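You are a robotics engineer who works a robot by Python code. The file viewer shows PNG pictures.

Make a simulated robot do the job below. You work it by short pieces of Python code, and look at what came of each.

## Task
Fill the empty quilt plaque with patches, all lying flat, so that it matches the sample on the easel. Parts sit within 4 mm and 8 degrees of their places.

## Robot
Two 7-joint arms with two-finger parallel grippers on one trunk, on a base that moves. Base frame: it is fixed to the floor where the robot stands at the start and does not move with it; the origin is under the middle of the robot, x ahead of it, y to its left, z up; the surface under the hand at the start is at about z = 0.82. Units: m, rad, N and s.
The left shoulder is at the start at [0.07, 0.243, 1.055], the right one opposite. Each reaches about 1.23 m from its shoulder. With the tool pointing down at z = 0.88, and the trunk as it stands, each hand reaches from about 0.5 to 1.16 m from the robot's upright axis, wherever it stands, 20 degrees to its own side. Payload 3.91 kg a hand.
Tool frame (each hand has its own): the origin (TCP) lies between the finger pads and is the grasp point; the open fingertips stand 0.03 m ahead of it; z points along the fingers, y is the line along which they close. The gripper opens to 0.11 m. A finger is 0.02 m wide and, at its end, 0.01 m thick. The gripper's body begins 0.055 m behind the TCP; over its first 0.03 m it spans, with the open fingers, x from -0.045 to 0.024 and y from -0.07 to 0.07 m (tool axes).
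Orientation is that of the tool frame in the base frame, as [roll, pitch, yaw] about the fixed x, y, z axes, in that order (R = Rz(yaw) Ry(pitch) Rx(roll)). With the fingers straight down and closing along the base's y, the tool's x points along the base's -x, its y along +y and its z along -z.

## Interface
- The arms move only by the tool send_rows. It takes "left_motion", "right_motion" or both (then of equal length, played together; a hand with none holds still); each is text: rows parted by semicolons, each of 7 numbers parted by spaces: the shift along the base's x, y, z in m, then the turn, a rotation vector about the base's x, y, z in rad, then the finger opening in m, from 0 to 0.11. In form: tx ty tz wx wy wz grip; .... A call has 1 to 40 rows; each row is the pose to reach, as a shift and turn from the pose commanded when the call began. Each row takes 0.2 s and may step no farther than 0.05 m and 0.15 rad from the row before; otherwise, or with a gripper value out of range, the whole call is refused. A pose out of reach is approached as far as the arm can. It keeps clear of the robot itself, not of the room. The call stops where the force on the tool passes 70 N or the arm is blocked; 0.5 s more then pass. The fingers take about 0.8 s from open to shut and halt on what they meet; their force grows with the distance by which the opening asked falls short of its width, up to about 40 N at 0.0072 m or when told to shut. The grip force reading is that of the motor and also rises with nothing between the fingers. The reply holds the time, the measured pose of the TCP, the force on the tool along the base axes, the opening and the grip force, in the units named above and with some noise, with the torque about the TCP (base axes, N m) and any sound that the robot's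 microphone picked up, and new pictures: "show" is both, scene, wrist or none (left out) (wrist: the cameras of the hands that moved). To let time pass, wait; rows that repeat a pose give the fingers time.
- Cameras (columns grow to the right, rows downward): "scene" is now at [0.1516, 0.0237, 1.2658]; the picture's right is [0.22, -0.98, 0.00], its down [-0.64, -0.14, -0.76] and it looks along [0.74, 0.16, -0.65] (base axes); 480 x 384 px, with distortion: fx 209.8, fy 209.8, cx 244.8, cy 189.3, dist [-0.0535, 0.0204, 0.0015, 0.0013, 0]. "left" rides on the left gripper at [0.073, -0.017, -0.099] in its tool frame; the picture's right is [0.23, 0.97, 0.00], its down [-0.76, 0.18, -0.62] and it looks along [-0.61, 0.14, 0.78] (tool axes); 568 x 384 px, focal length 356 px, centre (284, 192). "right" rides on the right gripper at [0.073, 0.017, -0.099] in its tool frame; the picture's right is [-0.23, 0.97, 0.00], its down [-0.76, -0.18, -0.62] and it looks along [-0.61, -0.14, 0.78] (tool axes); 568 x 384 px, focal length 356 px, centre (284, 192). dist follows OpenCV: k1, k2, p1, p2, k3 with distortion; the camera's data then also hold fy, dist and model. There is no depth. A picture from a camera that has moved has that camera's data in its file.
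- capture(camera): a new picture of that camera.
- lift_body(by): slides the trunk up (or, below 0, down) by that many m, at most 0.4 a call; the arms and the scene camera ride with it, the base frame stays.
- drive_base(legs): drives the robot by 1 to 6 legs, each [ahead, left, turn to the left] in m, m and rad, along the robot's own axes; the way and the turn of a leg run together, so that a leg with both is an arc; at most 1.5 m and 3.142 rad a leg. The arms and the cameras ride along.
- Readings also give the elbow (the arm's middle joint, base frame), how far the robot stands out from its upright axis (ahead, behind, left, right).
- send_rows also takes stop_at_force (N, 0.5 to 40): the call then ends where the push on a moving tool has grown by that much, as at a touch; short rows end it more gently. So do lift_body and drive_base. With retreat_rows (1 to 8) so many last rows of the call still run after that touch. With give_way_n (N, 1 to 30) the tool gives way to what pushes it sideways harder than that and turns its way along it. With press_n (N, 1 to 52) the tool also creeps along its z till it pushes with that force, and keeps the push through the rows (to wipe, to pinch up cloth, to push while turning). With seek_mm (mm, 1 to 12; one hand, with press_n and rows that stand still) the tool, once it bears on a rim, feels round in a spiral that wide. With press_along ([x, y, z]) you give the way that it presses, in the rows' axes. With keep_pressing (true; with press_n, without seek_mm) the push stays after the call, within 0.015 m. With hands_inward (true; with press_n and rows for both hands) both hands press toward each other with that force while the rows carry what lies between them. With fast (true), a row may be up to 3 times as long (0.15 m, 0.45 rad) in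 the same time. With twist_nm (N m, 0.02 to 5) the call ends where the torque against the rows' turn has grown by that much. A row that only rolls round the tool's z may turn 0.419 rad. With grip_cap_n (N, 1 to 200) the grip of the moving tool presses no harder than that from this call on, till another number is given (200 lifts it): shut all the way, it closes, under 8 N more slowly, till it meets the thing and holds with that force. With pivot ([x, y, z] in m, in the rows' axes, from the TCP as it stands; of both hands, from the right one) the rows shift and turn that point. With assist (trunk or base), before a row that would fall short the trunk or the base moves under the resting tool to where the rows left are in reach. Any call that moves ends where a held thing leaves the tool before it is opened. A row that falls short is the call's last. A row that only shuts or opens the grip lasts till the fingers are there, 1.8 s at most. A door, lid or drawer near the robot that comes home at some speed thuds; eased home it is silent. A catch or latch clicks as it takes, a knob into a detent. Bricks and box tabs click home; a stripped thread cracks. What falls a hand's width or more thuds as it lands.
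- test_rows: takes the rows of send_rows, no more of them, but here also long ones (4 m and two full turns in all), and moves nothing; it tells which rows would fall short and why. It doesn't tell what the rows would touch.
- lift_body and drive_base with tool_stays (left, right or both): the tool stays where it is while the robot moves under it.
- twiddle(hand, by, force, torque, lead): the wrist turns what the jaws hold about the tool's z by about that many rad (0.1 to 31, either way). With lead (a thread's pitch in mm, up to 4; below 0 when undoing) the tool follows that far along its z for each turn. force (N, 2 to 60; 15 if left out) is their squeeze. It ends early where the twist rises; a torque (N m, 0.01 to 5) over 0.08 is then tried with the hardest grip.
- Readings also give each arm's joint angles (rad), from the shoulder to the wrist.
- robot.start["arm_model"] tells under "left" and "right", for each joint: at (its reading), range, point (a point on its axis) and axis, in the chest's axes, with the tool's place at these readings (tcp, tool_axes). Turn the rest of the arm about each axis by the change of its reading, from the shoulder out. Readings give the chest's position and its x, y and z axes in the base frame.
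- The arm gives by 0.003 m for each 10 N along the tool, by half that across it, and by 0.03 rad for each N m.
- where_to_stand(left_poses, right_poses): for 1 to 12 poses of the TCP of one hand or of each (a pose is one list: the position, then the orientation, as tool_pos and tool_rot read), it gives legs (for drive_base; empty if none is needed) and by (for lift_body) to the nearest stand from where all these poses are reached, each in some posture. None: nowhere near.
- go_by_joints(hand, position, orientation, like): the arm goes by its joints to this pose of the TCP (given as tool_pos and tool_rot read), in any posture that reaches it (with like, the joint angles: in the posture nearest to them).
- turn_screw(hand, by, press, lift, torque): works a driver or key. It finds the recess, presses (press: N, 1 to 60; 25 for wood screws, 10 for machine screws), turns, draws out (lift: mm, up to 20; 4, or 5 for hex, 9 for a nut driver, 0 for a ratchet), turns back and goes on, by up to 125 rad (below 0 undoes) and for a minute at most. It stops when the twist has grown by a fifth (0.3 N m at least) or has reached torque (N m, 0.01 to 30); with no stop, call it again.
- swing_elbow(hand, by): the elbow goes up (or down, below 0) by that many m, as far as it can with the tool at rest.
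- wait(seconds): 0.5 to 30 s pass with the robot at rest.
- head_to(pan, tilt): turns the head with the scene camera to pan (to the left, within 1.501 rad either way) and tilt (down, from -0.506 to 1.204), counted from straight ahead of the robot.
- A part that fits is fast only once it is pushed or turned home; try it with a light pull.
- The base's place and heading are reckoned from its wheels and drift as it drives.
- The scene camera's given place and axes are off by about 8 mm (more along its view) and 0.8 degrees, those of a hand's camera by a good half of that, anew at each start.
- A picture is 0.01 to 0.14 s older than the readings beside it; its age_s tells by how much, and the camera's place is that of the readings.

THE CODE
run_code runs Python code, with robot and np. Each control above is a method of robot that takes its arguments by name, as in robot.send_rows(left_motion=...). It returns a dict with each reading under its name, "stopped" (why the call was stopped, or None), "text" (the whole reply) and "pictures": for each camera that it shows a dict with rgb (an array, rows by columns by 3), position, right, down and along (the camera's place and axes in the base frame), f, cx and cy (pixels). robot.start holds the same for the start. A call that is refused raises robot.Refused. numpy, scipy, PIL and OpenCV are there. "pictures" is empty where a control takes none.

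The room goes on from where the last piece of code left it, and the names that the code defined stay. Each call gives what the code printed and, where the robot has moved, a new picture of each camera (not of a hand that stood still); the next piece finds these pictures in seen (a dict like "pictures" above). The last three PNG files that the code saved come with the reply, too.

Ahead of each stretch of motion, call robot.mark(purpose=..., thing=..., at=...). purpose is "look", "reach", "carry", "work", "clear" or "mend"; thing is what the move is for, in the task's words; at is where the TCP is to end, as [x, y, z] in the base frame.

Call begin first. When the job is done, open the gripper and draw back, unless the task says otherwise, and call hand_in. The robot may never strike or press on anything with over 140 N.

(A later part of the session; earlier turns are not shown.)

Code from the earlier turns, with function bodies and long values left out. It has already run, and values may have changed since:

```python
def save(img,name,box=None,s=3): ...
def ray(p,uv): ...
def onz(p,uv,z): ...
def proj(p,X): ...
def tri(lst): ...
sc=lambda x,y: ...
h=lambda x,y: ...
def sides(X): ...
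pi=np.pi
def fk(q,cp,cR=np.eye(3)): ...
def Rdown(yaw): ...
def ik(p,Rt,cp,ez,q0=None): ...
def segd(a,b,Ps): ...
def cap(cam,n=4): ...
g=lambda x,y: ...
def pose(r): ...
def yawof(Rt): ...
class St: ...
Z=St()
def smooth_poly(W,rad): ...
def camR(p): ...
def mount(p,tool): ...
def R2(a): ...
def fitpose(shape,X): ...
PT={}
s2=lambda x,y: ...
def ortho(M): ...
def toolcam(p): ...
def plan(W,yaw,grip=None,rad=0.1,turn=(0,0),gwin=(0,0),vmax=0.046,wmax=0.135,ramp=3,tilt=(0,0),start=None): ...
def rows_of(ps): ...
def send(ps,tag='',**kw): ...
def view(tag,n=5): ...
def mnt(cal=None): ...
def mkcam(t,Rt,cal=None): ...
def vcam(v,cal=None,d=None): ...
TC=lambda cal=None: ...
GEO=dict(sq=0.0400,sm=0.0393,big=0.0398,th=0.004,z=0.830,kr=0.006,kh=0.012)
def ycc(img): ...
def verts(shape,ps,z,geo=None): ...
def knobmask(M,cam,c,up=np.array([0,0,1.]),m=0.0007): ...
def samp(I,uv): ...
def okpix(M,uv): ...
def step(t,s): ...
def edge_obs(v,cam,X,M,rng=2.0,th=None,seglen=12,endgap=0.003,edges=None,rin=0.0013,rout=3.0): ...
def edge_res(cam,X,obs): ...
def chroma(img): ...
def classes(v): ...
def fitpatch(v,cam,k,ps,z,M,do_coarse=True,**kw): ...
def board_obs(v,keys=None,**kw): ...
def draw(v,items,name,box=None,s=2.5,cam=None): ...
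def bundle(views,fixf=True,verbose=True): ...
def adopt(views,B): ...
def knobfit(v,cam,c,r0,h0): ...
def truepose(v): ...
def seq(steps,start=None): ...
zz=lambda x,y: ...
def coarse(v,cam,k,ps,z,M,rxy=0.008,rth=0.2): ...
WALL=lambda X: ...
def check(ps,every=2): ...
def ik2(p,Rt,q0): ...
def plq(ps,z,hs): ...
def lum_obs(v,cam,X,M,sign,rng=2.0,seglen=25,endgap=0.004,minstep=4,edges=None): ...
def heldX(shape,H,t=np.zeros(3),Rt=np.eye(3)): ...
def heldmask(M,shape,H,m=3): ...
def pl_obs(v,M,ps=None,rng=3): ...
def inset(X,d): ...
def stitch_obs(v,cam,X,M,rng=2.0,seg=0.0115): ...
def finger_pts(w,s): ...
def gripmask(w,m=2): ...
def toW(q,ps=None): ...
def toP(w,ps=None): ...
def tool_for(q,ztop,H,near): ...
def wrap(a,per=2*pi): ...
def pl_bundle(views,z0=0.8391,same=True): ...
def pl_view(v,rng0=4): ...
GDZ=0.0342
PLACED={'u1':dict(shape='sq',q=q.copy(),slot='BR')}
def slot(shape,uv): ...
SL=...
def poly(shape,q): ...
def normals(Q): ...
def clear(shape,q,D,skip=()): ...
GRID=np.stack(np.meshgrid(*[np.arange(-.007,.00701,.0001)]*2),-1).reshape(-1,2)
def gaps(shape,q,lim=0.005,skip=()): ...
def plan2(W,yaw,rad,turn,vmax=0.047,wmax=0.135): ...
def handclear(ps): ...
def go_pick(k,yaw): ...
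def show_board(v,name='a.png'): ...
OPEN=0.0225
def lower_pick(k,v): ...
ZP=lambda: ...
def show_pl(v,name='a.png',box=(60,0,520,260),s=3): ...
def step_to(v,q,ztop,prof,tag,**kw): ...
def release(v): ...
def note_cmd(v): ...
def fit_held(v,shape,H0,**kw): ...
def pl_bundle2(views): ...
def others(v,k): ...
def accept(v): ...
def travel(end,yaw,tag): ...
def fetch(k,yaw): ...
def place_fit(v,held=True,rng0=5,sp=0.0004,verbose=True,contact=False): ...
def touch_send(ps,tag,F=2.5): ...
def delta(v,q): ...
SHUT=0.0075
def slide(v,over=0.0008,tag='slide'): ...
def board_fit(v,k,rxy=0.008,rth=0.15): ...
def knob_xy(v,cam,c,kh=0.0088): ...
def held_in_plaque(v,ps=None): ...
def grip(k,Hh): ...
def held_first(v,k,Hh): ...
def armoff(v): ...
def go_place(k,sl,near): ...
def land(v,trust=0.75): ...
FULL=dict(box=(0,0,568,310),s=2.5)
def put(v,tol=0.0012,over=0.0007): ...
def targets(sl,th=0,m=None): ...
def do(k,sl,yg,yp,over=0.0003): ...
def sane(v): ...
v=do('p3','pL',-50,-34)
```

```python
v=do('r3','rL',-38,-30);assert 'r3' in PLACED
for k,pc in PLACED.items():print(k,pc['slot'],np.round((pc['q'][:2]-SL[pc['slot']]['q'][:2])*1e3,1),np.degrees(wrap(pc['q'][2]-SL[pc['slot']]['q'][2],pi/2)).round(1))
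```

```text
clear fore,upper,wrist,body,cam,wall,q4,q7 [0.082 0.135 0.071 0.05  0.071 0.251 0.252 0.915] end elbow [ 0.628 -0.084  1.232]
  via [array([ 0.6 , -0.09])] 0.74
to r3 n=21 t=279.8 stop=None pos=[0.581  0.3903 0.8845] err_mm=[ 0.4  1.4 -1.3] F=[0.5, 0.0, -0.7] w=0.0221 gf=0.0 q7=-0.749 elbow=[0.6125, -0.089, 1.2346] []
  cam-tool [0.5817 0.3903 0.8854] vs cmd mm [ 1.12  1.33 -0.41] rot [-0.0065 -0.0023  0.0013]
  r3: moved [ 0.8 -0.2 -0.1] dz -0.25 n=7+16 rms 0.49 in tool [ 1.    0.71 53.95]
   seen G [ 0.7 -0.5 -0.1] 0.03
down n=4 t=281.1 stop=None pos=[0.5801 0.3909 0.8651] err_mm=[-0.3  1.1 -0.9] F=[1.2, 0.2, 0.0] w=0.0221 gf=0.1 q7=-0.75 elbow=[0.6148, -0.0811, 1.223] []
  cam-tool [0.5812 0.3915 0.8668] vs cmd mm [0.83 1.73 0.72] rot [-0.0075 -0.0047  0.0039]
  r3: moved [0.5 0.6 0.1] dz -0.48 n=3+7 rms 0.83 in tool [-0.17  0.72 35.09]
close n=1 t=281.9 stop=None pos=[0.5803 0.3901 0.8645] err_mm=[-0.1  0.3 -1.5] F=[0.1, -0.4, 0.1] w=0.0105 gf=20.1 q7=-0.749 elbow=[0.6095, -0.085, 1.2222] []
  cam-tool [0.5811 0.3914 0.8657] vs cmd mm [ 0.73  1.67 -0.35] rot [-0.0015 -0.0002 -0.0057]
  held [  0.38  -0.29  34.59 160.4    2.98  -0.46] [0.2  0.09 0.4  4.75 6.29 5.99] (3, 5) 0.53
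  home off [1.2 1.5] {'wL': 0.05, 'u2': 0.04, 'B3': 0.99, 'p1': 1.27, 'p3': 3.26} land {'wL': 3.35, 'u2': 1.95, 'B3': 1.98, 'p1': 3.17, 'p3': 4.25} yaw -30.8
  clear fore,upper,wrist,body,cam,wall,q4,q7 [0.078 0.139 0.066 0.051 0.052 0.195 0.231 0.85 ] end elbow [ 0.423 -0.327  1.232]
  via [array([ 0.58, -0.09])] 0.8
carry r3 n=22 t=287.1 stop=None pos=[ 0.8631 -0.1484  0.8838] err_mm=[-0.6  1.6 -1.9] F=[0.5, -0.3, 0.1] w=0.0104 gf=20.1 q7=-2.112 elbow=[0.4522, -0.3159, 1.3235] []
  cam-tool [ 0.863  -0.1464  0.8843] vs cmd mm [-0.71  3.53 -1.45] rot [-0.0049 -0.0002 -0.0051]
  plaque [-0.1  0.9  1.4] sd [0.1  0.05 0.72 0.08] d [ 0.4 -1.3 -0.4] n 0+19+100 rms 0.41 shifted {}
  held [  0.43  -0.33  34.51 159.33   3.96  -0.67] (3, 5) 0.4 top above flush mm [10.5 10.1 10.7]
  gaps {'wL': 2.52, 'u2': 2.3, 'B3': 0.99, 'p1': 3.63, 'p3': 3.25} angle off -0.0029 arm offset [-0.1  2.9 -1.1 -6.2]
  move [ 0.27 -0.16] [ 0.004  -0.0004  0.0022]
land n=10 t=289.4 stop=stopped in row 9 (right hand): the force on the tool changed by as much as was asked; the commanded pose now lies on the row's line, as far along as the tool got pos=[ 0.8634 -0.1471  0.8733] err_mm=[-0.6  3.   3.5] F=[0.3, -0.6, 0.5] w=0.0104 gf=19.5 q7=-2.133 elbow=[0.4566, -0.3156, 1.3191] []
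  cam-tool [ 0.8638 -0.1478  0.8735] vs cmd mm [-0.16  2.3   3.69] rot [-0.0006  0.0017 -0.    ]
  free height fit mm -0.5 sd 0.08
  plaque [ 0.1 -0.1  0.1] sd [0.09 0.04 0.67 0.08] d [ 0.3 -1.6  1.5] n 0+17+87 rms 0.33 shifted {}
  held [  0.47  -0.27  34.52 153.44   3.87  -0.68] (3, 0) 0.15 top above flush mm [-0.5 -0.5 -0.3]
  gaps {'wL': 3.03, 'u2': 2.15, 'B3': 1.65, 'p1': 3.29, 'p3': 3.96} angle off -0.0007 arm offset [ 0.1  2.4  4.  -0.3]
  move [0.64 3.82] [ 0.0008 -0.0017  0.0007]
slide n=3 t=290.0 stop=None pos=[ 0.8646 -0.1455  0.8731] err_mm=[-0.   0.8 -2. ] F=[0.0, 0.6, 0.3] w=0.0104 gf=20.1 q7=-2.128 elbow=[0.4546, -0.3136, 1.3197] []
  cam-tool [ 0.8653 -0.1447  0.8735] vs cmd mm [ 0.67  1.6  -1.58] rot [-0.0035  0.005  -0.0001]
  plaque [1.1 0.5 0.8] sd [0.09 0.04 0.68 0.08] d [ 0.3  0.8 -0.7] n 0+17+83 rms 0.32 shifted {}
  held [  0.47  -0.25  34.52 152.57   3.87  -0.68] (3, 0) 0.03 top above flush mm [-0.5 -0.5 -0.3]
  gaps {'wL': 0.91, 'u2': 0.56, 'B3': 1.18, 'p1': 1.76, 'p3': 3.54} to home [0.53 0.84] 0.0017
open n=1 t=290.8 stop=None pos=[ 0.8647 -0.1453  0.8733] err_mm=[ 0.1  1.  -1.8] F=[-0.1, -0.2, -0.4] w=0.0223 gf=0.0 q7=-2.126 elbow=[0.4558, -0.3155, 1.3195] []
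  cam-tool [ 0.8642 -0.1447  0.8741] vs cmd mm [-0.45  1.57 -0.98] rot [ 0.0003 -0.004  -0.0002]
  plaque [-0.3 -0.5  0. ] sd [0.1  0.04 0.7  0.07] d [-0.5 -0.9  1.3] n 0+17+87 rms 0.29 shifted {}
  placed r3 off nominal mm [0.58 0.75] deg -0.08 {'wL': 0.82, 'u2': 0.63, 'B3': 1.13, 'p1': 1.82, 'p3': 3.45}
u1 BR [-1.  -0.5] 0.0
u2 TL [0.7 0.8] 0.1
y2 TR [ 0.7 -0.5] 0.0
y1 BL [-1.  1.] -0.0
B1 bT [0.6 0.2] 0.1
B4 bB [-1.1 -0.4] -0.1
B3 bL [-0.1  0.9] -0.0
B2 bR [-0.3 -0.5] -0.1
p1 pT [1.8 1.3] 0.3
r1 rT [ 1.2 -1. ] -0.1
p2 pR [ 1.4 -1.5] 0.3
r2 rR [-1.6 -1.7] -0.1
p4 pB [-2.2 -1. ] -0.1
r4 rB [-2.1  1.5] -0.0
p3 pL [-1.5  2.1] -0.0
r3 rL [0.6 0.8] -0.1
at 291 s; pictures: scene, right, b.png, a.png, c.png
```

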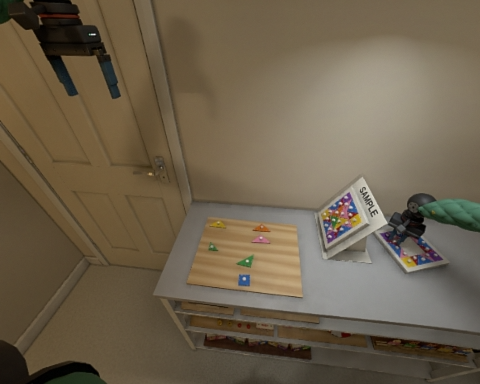

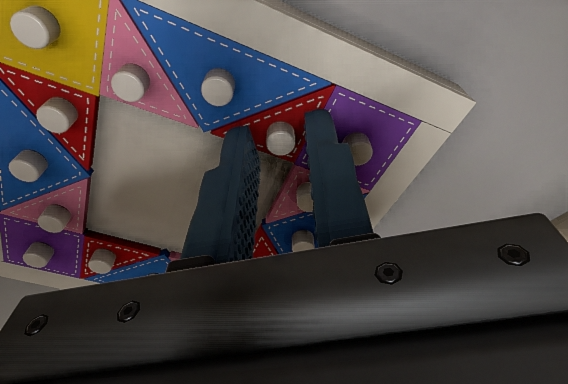

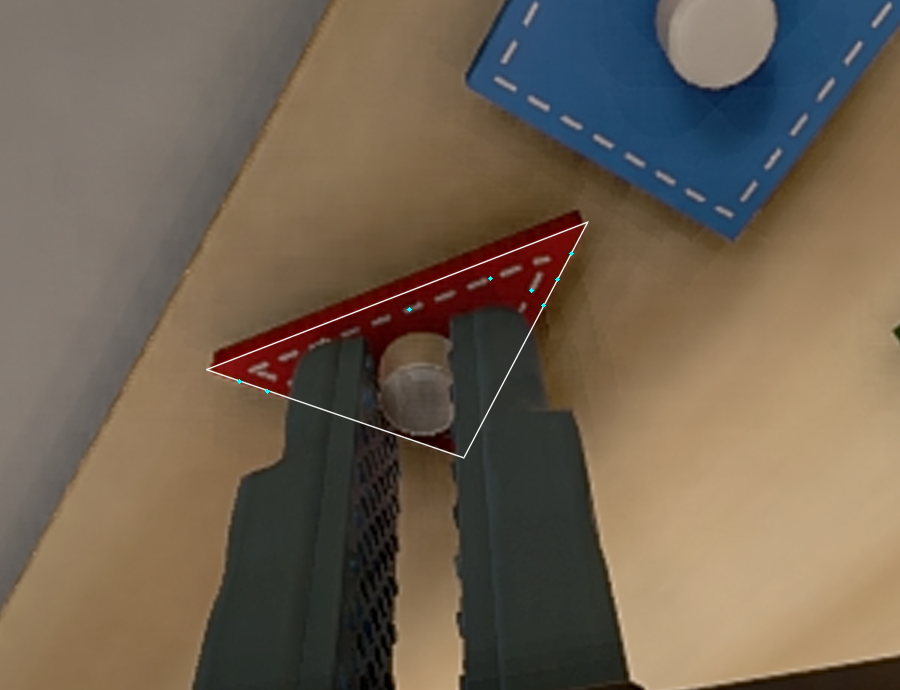

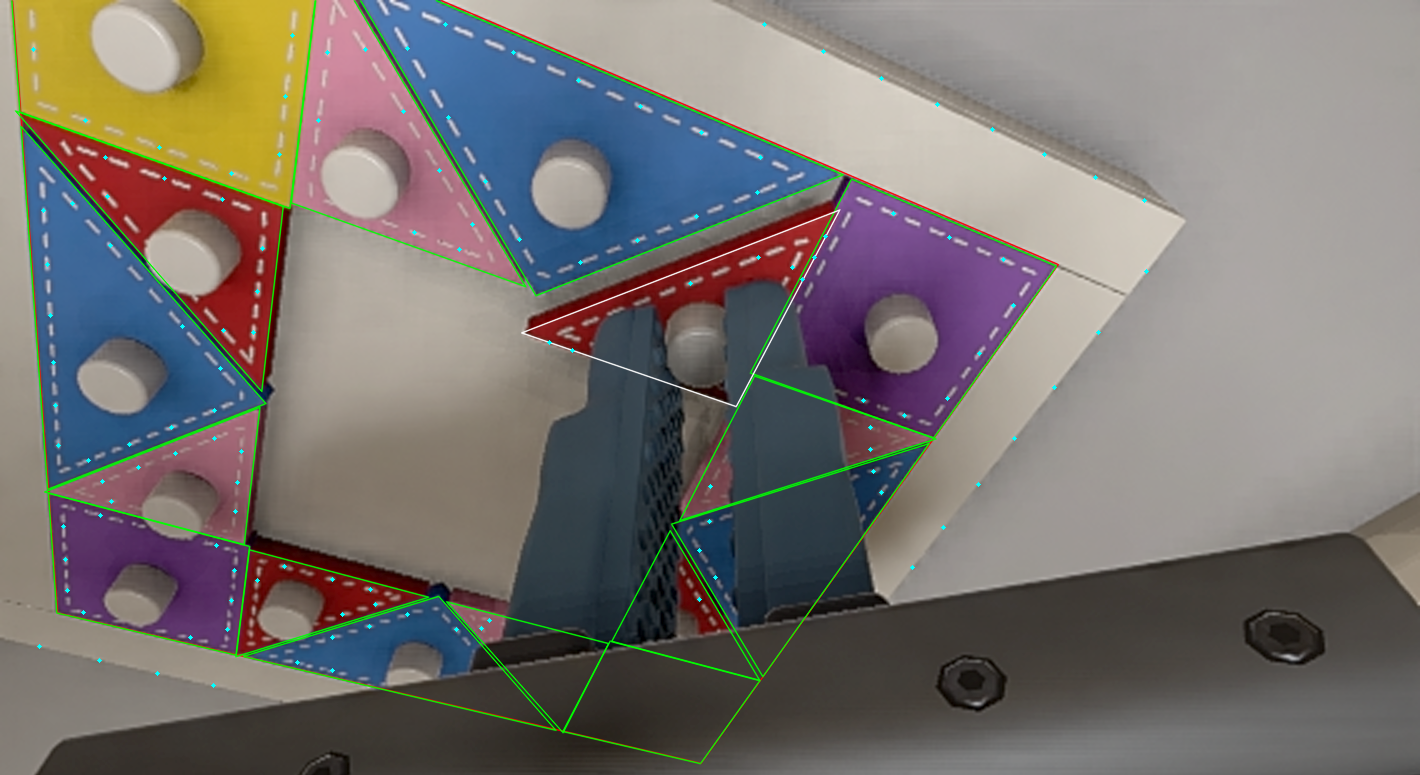

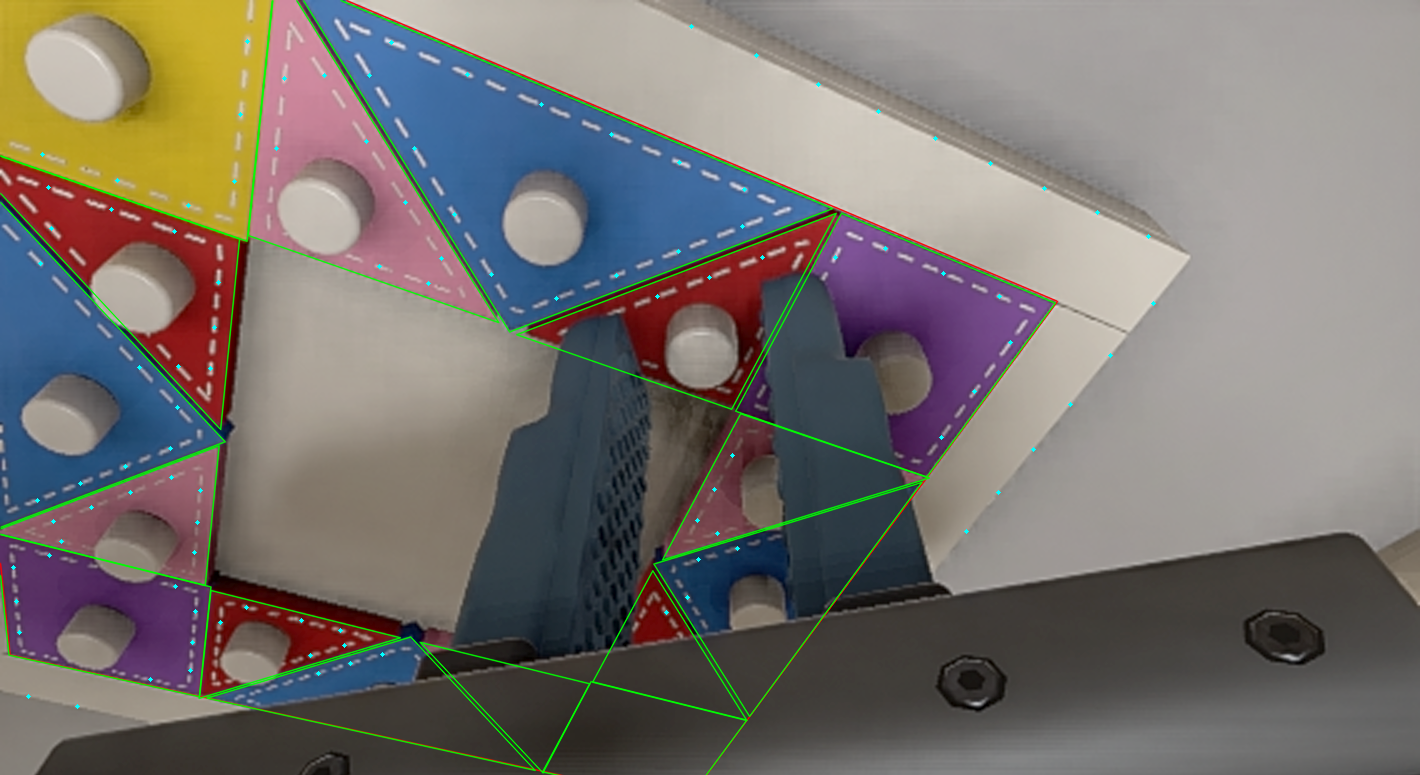

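```python
WALL=lambda X:(0.955+(0.7253-X[1])*0.1)-X[0]
SL['cT']['bias']=SL['cB']['bias']=np.array([0,-0.0009])
def targets(sl,th=0,m=0.0022):
    s_=SL[sl];q0=s_['q']+[0,0,th];C=np.array(list(clear(s_['shape'],q0,GRID).values()));dr=s_['dir'];lat=np.abs((GRID-s_.get('bias',0))@[dr[1],-dr[0]])
    obj=GRID@dr*(0 if s_.get('last') else 1)-3*lat-30*np.maximum(-C,0).sum(0)-30*np.maximum(np.linalg.norm(GRID,axis=1)-0.0026,0)-(np.linalg.norm(GRID,axis=1) if s_.get('last') else 0)
    hm=GRID[obj.argmax()]
    ld=GRID[(-(np.maximum(m-C,0)**2).sum(0)-0.01*((GRID-hm)**2).sum(1)).argmax()]
    return q0+np.r_[hm,0],q0+np.r_[ld,0]
v=do('Y','cR',-127,-17,over=0.0006)
```

```text
clear fore,upper,wrist,body,cam,wall,q4,q7 [0.099 0.124 0.089 0.055 0.05  0.046 0.261 0.858] end elbow [0.666 0.168 1.232]
  via [array([ 0.6 , -0.14]), array([0.59, 0.16])] 1.09
to Y n=28 t=297.4 stop=None pos=[0.8117 0.6216 0.8818] err_mm=[-2.2  1.4 -3.7] F=[-0.1, -0.5, -0.2] w=0.0223 gf=0.1 q7=0.38 elbow=[0.6419, 0.1591, 1.2034] []
  cam-tool [0.8152 0.6208 0.8828] vs cmd mm [ 1.29  0.57 -2.74] rot [-0.0066  0.0005  0.0024]
  Y: moved [ 1.  -1.8 -0.1] dz -0.71 n=10+21 rms 0.51 in tool [ 0.02  0.27 50.86]
down n=4 t=298.5 stop=None pos=[0.8147 0.6213 0.8679] err_mm=[ 0.6  1.6 -0.9] F=[-0.1, 0.4, -0.5] w=0.0223 gf=0.0 q7=0.372 elbow=[0.6371, 0.1606, 1.1957] []
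  cam-tool [0.814  0.6198 0.8684] vs cmd mm [-0.15  0.13 -0.44] rot [-0.0071  0.0027  0.0039]
  Y: moved [-1.5 -0.8  0.1] dz 0.23 n=7+20 rms 0.56 in tool [-0.01  0.1  37.45]
Traceback (most recent call last):
  File "code63", line 10, in <module>
    v=do('Y','cR',-127,-17,over=0.0006)
  File "code58", line 5, in do
    v=fetch(k,yg);v=go_place(k,sl,np.radians(yp));show_pl(v,**FULL)
  File "code41", line 83, in fetch
    v=go_pick(k,np.radians(yaw));v,Hh=lower_pick(k,v);v=grip(k,Hh);show_board(v,'b.png');return v
                                      ~~~~~~~~~~^^^^^
  File "code36", line 17, in lower_pick
    x,Hh=board_fit(v,k,0.004,0.06);assert abs(Hh[0])<0.004 and abs(Hh[1])<0.0042 and Hh[2]<0.0365;return v,Hh
                                          ^^^^^^^^^^^^^^^^^^^^^^^^^^^^^^^^^^^^^^^^^^^^^^^^^^^^^^^
AssertionError
at 299 s; pictures: scene, right
```

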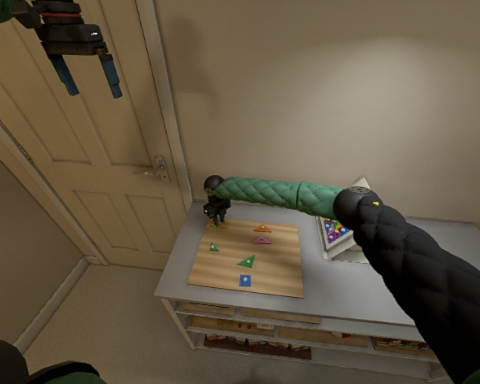

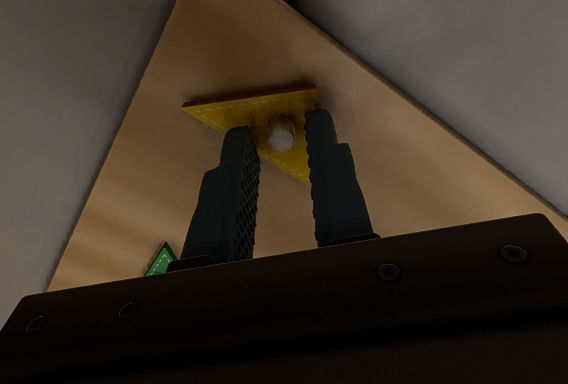

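```python
def grip(k,Hh):
    dz=Hh[2]-GDZ if Hh[2]>0.0358 else 0;Hh=Hh.copy();Hh[2]-=dz
    r=send(seq(([((0,0,-dz),np.zeros(3),Z.grip)] if dz else [])+[((0,0,-dz),np.zeros(3),SHUT)]),'close');v=view('closed '+k);assert 0.009<r['right_width']<0.0125
    if dz:Hh=board_fit(v,k,0.003,0.05)[1]
    return held_first(v,k,Hh)
def lower_pick(k,v):
    x,Hh=board_fit(v,k);t,Rt=truepose(v);d=np.r_[x[:2],GEO['z']+GDZ]-t;others(v,k)
    d[2]+=0.5*((t-Z.cp)[2]+0.0008)
    ps=seq([(np.r_[d[:2]*a,d[2]*b],np.zeros(3),OPEN) for a,b in[(.7,.22),(1,.47),(1,.75),(1,1)]])
    r=send(ps,'down',stop_at_force=5);v=view('down '+k);assert r['stopped'] is None
    x,Hh=board_fit(v,k,0.004,0.06);assert abs(Hh[0])<0.004 and abs(Hh[1])<0.0042 and Hh[2]<0.039;return v,Hh
Z.offB=np.array([0.0003,0.0017,-0.0012])
v=Z.views[-1];x,Hh=board_fit(v,'Y',0.003,0.05);v=grip('Y',Hh);show_board(v,'b.png')
v=go_place('Y','cR',np.radians(-17));show_pl(v,**FULL)
if sane(v):v=put(v,over=0.0006)
```

```text
Y: moved [-0. -0. -0.] dz 0.23 n=7+20 rms 0.56 in tool [-0.01  0.1  37.45]
close n=2 t=299.2 stop=None pos=[0.8139 0.6196 0.864 ] err_mm=[-0.2 -0.1 -1.6] F=[0.2, -0.1, 0.0] w=0.0109 gf=15.8 q7=0.377 elbow=[0.6406, 0.1633, 1.1914] []
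  cam-tool [0.817  0.6207 0.8654] vs cmd mm [ 2.87  0.95 -0.16] rot [-0.0055  0.0028 -0.006 ]
  Y: moved [ 2.8  0.9 -0.1] dz -1.64 n=7+19 rms 0.63 in tool [-0.12 -0.06 32.6 ]
  held [  -0.15   -0.04   32.59 2279.63   -1.16    3.48] [0.12 0.09 0.26 2.93 5.58 3.96] (7, 7) 0.34
  home off [ 0.  -1.2] {'u1': 2.03, 'y2': 1.71, 'B2': 0.03, 'r1': 2.24, 'p2': 0.85, 'r2': 1.07, 'p4': 3.2} land {'u1': 2.18, 'y2': 2.25, 'B2': 2.33, 'r1': 2.24, 'p2': 3.15, 'r2': 3.37, 'p4': 3.2} yaw -17.2
  clear fore,upper,wrist,body,cam,wall,q4,q7 [0.088 0.125 0.077 0.055 0.092 0.046 0.269 0.46 ] end elbow [ 0.404 -0.338  1.231]
  via [array([ 0.54, -0.04])] 1.11
carry Y n=29 t=306.1 stop=None pos=[ 0.8672 -0.2299  0.8813] err_mm=[ 0.4  1.2 -2.5] F=[-0.2, -0.1, -0.4] w=0.0109 gf=15.6 q7=-2.52 elbow=[0.4319, -0.3301, 1.3238] []
  cam-tool [ 0.8678 -0.2305  0.882 ] vs cmd mm [ 1.    0.62 -1.8 ] rot [ 0.0021 -0.0005 -0.0063]
  plaque [ 0.6 -0.8 -1.8] sd [0.08 0.09 0.76 0.05] d [ 0.5 -1.8  0.5] n 0+20+78 rms 0.35 shifted {'r3': [-0.0, 0.8, 0.1]}
  held [  -0.08   -0.3    32.74 2279.01   -2.61    7.73] (7, 7) 0.31 top above flush mm [10.1 10.   9.7]
  gaps {'u1': 1.6, 'y2': 2.14, 'B2': 1.46, 'r1': 2.67, 'p2': 2.18, 'r2': 2.59, 'p4': 2.77} angle off -0.0025 arm offset [ 0.5  1.6 -1.3 -5.1]
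  move [0.02 0.47] [-0.002  -0.0026  0.0017]
land n=10 t=308.3 stop=stopped in row 9 (right hand): the force on the tool changed by as much as was asked; the commanded pose now lies on the row's line, as far along as the tool got pos=[ 0.8654 -0.2279  0.8703] err_mm=[-1.4  2.8  2. ] F=[0.0, 0.6, 0.5] w=0.0109 gf=15.9 q7=-2.52 elbow=[0.4365, -0.3302, 1.3158] []
  cam-tool [ 0.8674 -0.2288  0.873 ] vs cmd mm [0.64 1.86 4.74] rot [-0.0006  0.0006 -0.0024]
  free height fit mm -0.1 sd 0.05
  plaque [-0.2 -0.7 -0.9] sd [0.08 0.09 0.89 0.04] d [-0.7 -0.6 -2.4] n 0+18+81 rms 0.30 shifted {'r3': [0.4, 0.6, 0.1]}
  held [  -0.08   -0.3    32.74 2278.41   -2.53    7.32] (7, 0) 0.23 top above flush mm [-0.1 -0.1 -0.2]
  gaps {'u1': 2.81, 'y2': 2.98, 'B2': 2.86, 'r1': 1.54, 'p2': 3.86, 'r2': 3.91, 'p4': 3.74} angle off 0.0023 arm offset [ 0.8  2.9  4.  -1.4]
  move [ 0.66 -3.3 ] [-0.0005 -0.0008 -0.0023]
slide n=3 t=309.1 stop=None pos=[ 0.8668 -0.2333  0.8716] err_mm=[-0.7  0.7 -2.2] F=[-0.7, 0.5, 1.5] w=0.0109 gf=16.3 q7=-2.529 elbow=[0.4365, -0.3302, 1.3158] []
  cam-tool [ 0.8667 -0.231   0.872 ] vs cmd mm [-0.75  2.98 -1.8 ] rot [ 0.0016 -0.0021 -0.0022]
  plaque [-0.9  0.5 -3. ] sd [0.08 0.09 0.83 0.04] d [ 0.3 -2.1  1.1] n 0+19+78 rms 0.26 shifted {}
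  held [  -0.09   -0.29   32.74 2278.51   -2.41    6.78] (7, 0) 0.21 top above flush mm [-0.1 -0.1 -0.2]
  gaps {'u1': 1.4, 'y2': 2.02, 'B2': -0.07, 'r1': 2.6, 'p2': 1.02, 'r2': 1.04, 'p4': 2.61} to home [0.41 0.16] -0.0027
open n=1 t=309.9 stop=None pos=[ 0.868  -0.2325  0.8697] err_mm=[ 0.5  1.5 -4.1] F=[-0.9, -0.9, 0.6] w=0.0227 gf=0.0 q7=-2.531 elbow=[0.4362, -0.3306, 1.3162] []
  cam-tool [ 0.8673 -0.2323  0.8708] vs cmd mm [-0.14  1.66 -2.99] rot [ 0.0016 -0.0007 -0.001 ]
  plaque [-0.2 -0.4 -0.7] sd [0.08 0.08 0.87 0.04] d [ 0.8 -1.7  0.3] n 0+18+86 rms 0.23 shifted {}
  placed Y off nominal mm [-0.5  -1.16] deg 0.08 {'u1': 1.31, 'y2': 2.15, 'B2': 0.04, 'r1': 2.71, 'p2': 0.86, 'r2': 1.0, 'p4': 2.52}
at 310 s; pictures: scene, right, b.png, a.png, c.png
```

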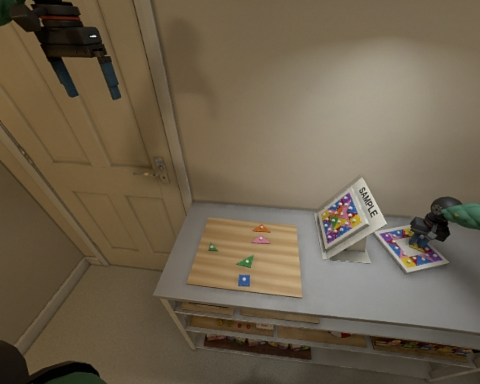

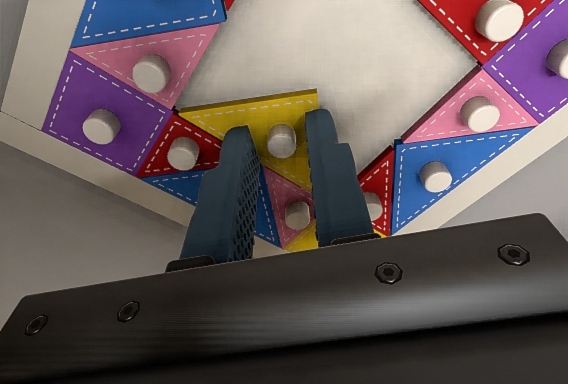

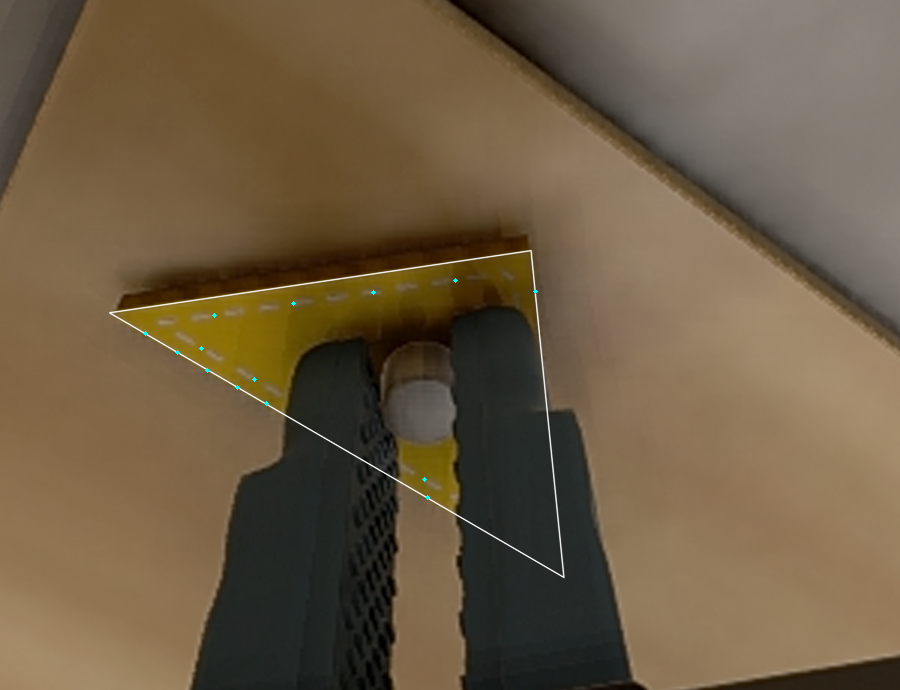

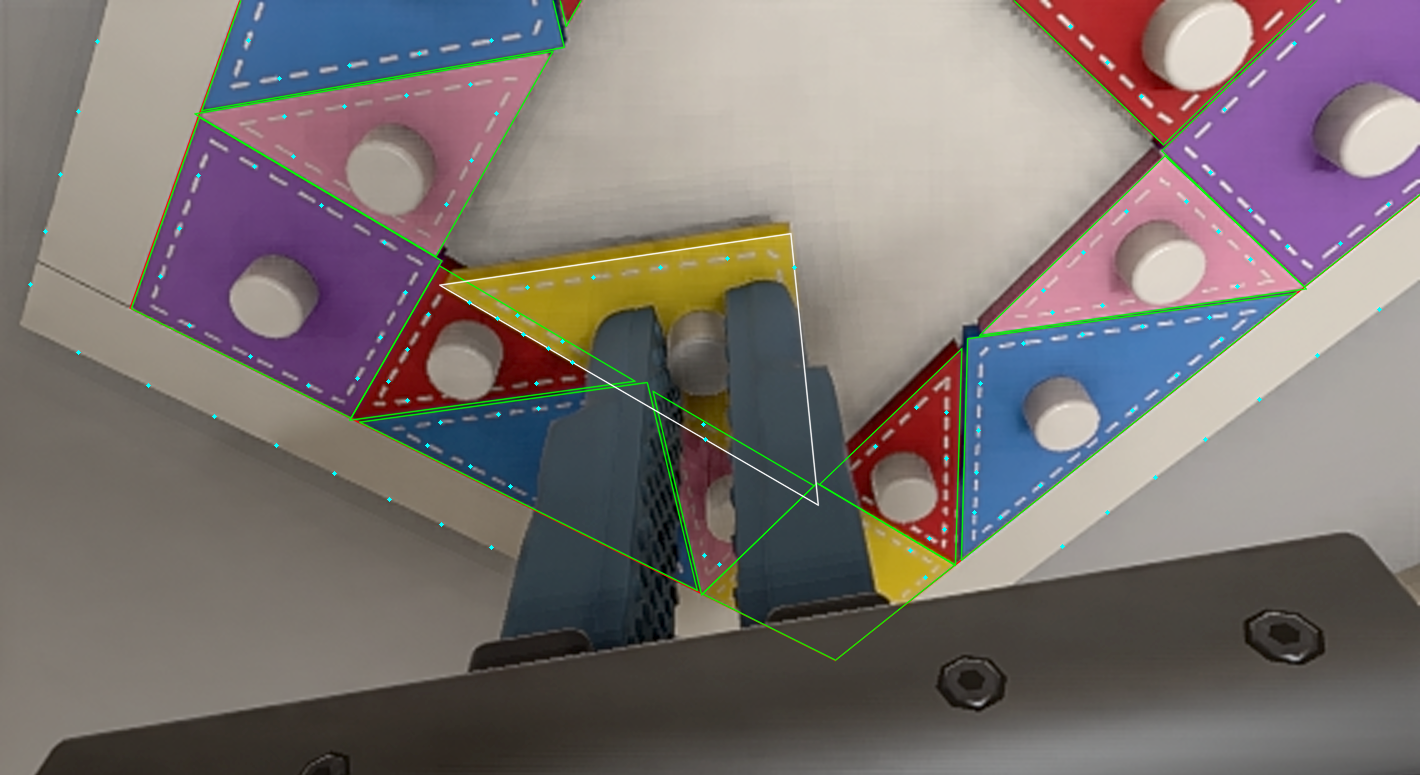

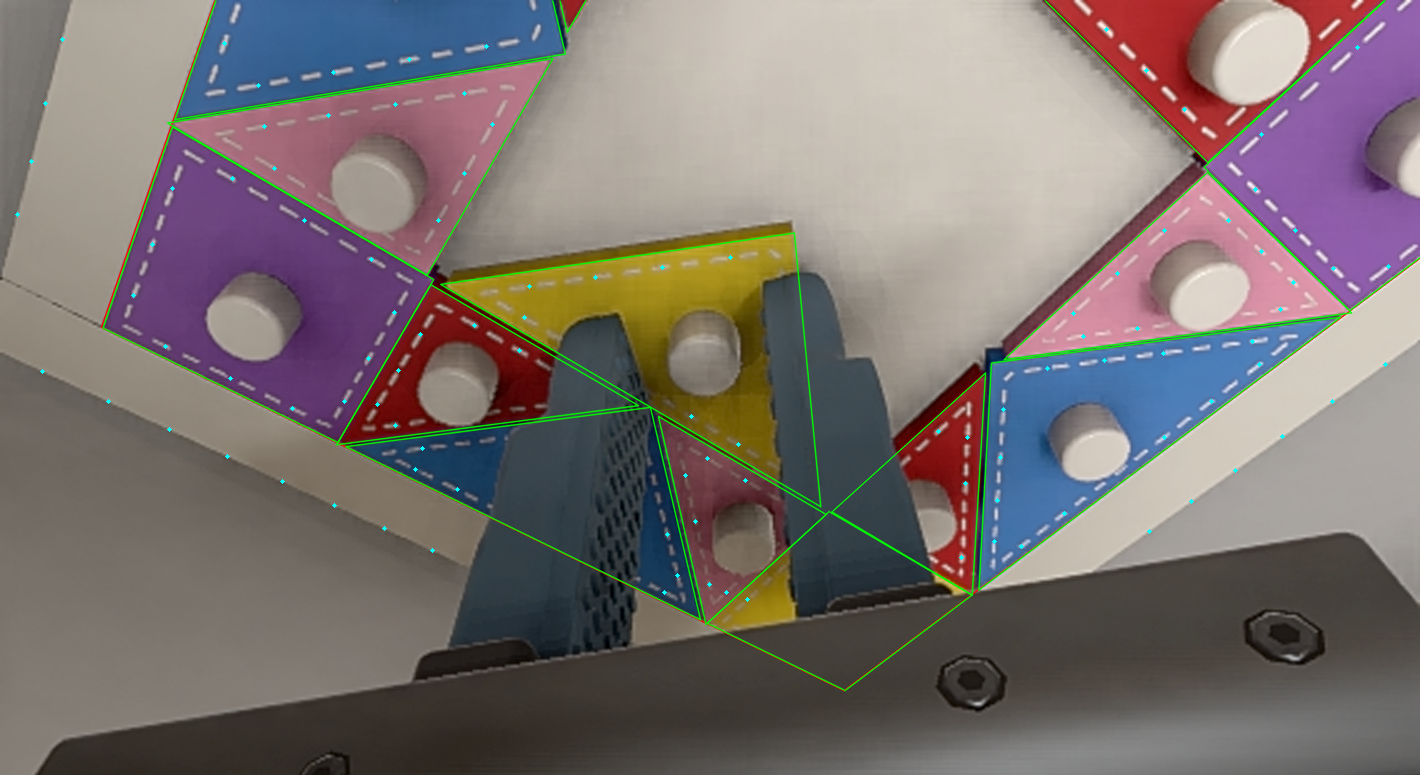

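```python
print(np.degrees(PT['P']['pose'][2]),np.degrees(PT['G']['pose'][2]),np.degrees(PT['O']['pose'][2]))
v=fetch('P',42)
v=go_place('P','cT',np.radians(-124));show_pl(v,**FULL)
```

```text
9.16218660163517 -138.6700554422199 7.4520331317314685
  clear fore,upper,wrist,body,cam,wall,q4,q7 [0.076 0.115 0.063 0.054 0.122 0.222 0.296 0.466] end elbow [ 0.643 -0.044  1.232]
  via [array([ 0.62, -0.09]), array([0.61, 0.16])] 0.88
to P n=24 t=315.9 stop=None pos=[0.771  0.416  0.8832] err_mm=[ 0.5  2.  -2.4] F=[0.5, -0.4, 0.1] w=0.0227 gf=0.0 q7=-2.477 elbow=[0.6434, -0.0331, 1.2775] []
  cam-tool [0.77   0.4174 0.8848] vs cmd mm [-0.51  3.4  -0.78] rot [ 0.0028 -0.0015 -0.0029]
  P: moved [-0.5  2.2  0.1] dz -1.06 n=13+27 rms 0.92 in tool [-0.38  0.07 52.56]
down n=4 t=317.1 stop=None pos=[0.7712 0.4165 0.8653] err_mm=[ 0.4  2.  -1.4] F=[0.2, -0.6, 0.0] w=0.0227 gf=0.0 q7=-2.48 elbow=[0.6414, -0.0279, 1.2691] []
  cam-tool [0.7717 0.414  0.8663] vs cmd mm [ 0.91 -0.51 -0.42] rot [ 0.0031 -0.0025 -0.0042]
  P: moved [ 1.4 -3.  -0. ] dz -0.81 n=9+26 rms 1.09 in tool [-0.48  0.63 34.29]
close n=1 t=318.0 stop=None pos=[0.7716 0.4169 0.8653] err_mm=[ 0.8  2.4 -1.4] F=[-1.0, -0.3, 0.1] w=0.0103 gf=20.3 q7=-2.484 elbow=[0.642, -0.0285, 1.2682] []
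  cam-tool [0.7722 0.4154 0.8648] vs cmd mm [ 1.39  0.94 -1.93] rot [ 0.      0.0005 -0.0034]
  held [  -0.73   -0.3    33.9  -562.26   -1.65   -1.8 ] [0.08 0.05 0.17 2.6  5.05 4.31] (9, 11) 0.45
  home off [ 1.3 -0.9] {'u2': 2.91, 'y2': 0.61, 'B1': 0.0, 'p1': 0.97, 'r1': 0.54, 'p2': 1.54, 'r3': 3.65, 'Y': 1.97} land {'u2': 1.92, 'y2': 2.41, 'B1': 2.1, 'p1': 3.06, 'r1': 2.64, 'p2': 3.34, 'r3': 1.85, 'Y': 1.76} yaw -124.4
  clear fore,upper,wrist,body,cam,wall,q4,q7 [0.1   0.121 0.088 0.06  0.043 0.065 0.263 0.503] end elbow [ 0.422 -0.327  1.232]
  via [array([0.59, 0.16]), array([ 0.6 , -0.14])] 0.92
carry P n=28 t=324.5 stop=None pos=[ 0.88   -0.199   0.8826] err_mm=[ 0.4  0.2 -2.6] F=[0.3, 0.4, -0.5] w=0.0103 gf=20.8 q7=-0.606 elbow=[0.4402, -0.3242, 1.2974] []
  cam-tool [ 0.8811 -0.1987  0.8837] vs cmd mm [ 1.52  0.48 -1.5 ] rot [-0.0059  0.0016  0.0006]
  plaque [0.1 0.4 2. ] sd [0.06 0.07 0.48 0.04] d [0.5 0.4 2.5] n 0+25+110 rms 0.56 shifted {'B4': [0.1, -0.4, -0.2]}
  held [  -0.63   -0.3    33.7  -559.78   -3.73   -2.52] (9, 11) 0.45 top above flush mm [10.9 11.  10.4]
  gaps {'u2': 3.23, 'y2': 1.52, 'B1': 1.78, 'p1': 2.97, 'r1': 2.08, 'p2': 1.21, 'r3': 3.97, 'Y': 0.41} angle off 0.0054 arm offset [ 1.7  0.5 -1.   0.3]
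at 325 s; pictures: scene, right, b.png, a.png
```

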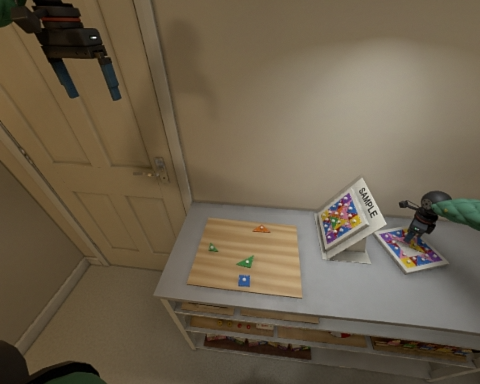

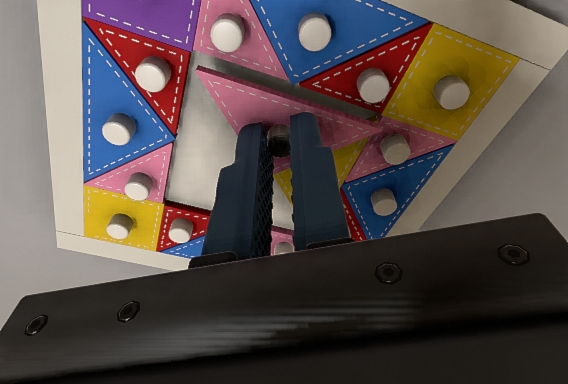

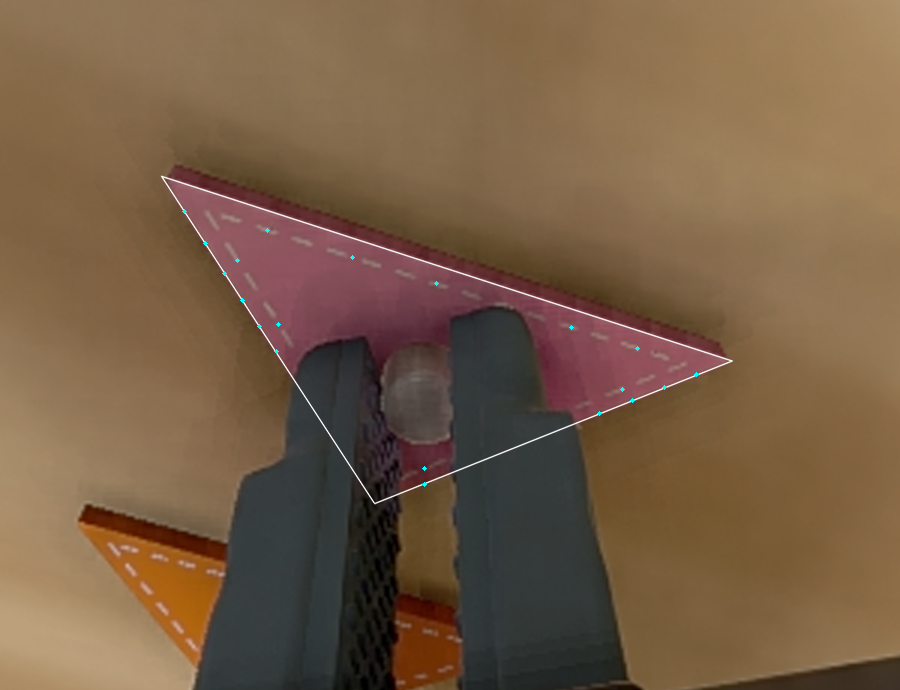

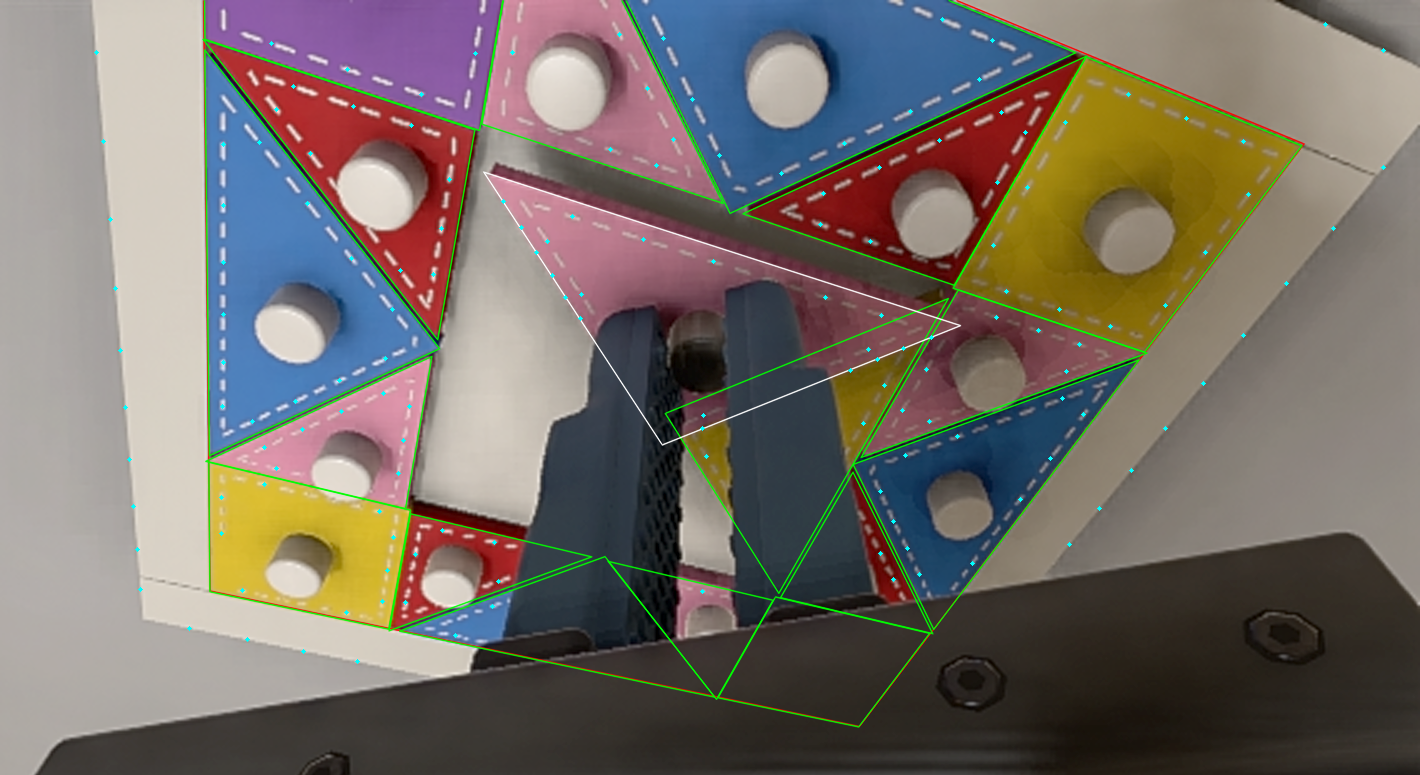

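```python
keepOFF=Z.OFF.copy();print(Z.OFF)
v=land(v,0.5);Z.OFF=keepOFF
if v['onfloor']:
    v=slide(v,0.0006)
    if np.abs(v['rest'][:2]).max()<0.0009:v=release(v)
show_pl(v,'c.png',**FULL)
```

```text
[ 0.0005  0.0025 -0.0011 -0.0026]
  move [-0.35  0.59] [ 0.0039 -0.001  -0.0043]
land n=10 t=326.7 stop=stopped in row 8 (right hand): the force on the tool changed by as much as was asked; the commanded pose now lies on the row's line, as far along as the tool got pos=[ 0.8807 -0.198   0.8715] err_mm=[1.5 0.6 2.6] F=[0.1, -0.2, -0.2] w=0.0103 gf=21.0 q7=-0.606 elbow=[0.4413, -0.3187, 1.2946] []
  cam-tool [ 0.8816 -0.1982  0.8735] vs cmd mm [2.41 0.44 4.57] rot [-0.0012  0.0066 -0.0045]
  free height fit mm -0.1 sd 0.03
  plaque [ 0.2 -0.8  0.8] sd [0.06 0.06 0.53 0.03] d [-0.4  0.8  2. ] n 0+21+107 rms 0.50 shifted {}
  held [  -0.62   -0.27   33.57 -563.73   -5.13   -1.58] (9, 0) 0.57 top above flush mm [-0.  -0.3 -0.2]
  gaps {'u2': 1.52, 'y2': 1.86, 'B1': 0.85, 'p1': 1.54, 'r1': 1.51, 'p2': 2.9, 'r3': 2.25, 'Y': 2.1} angle off -0.0073 arm offset [ 2.2  1.7  4.2 -4.2]
  move [ 1.67 -0.67] [ 0.0003 -0.0017  0.0073]
slide n=3 t=327.4 stop=None pos=[ 0.8796 -0.1987  0.8724] err_mm=[-1.3  0.6 -2.1] F=[0.2, -0.4, 0.2] w=0.0103 gf=20.7 q7=-0.616 elbow=[0.4416, -0.3205, 1.2923] []
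  cam-tool [ 0.8813 -0.1989  0.8727] vs cmd mm [ 0.43  0.38 -1.81] rot [ 0.0004 -0.0001 -0.0044]
  plaque [ 0.  -0.7 -1. ] sd [0.05 0.06 0.51 0.03] d [0.4 0.8 2. ] n 0+21+108 rms 0.54 shifted {}
  held [  -0.57   -0.24   33.48 -563.85   -5.3    -1.95] (9, 0) 0.33 top above flush mm [-0.2  0.  -0.1]
  gaps {'u2': 1.76, 'y2': 1.59, 'B1': 0.85, 'p1': 1.91, 'r1': 1.31, 'p2': 2.61, 'r3': 2.51, 'Y': 2.14} to home [ 0.77 -0.8 ] -0.0014
open n=1 t=328.0 stop=None pos=[ 0.8807 -0.1989  0.8716] err_mm=[-0.2  0.4 -2.9] F=[0.8, 0.7, 0.0] w=0.0222 gf=0.0 q7=-0.616 elbow=[0.4416, -0.3205, 1.2923] []
  cam-tool [ 0.881  -0.2002  0.873 ] vs cmd mm [ 0.14 -0.88 -1.52] rot [ 0.0009  0.002  -0.0042]
  plaque [-0.7 -1.1 -0.1] sd [0.05 0.06 0.53 0.03] d [-0.4  1.   2.4] n 0+21+112 rms 0.51 shifted {'P': [0.2, -0.6, 0.0]}
  placed P off nominal mm [ 0.69 -0.73] deg 0.1 {'u2': 2.37, 'y2': 0.98, 'B1': 0.74, 'p1': 1.81, 'r1': 1.23, 'p2': 1.98, 'r3': 3.14, 'Y': 1.89}
at 328 s; pictures: scene, right, c.png
```

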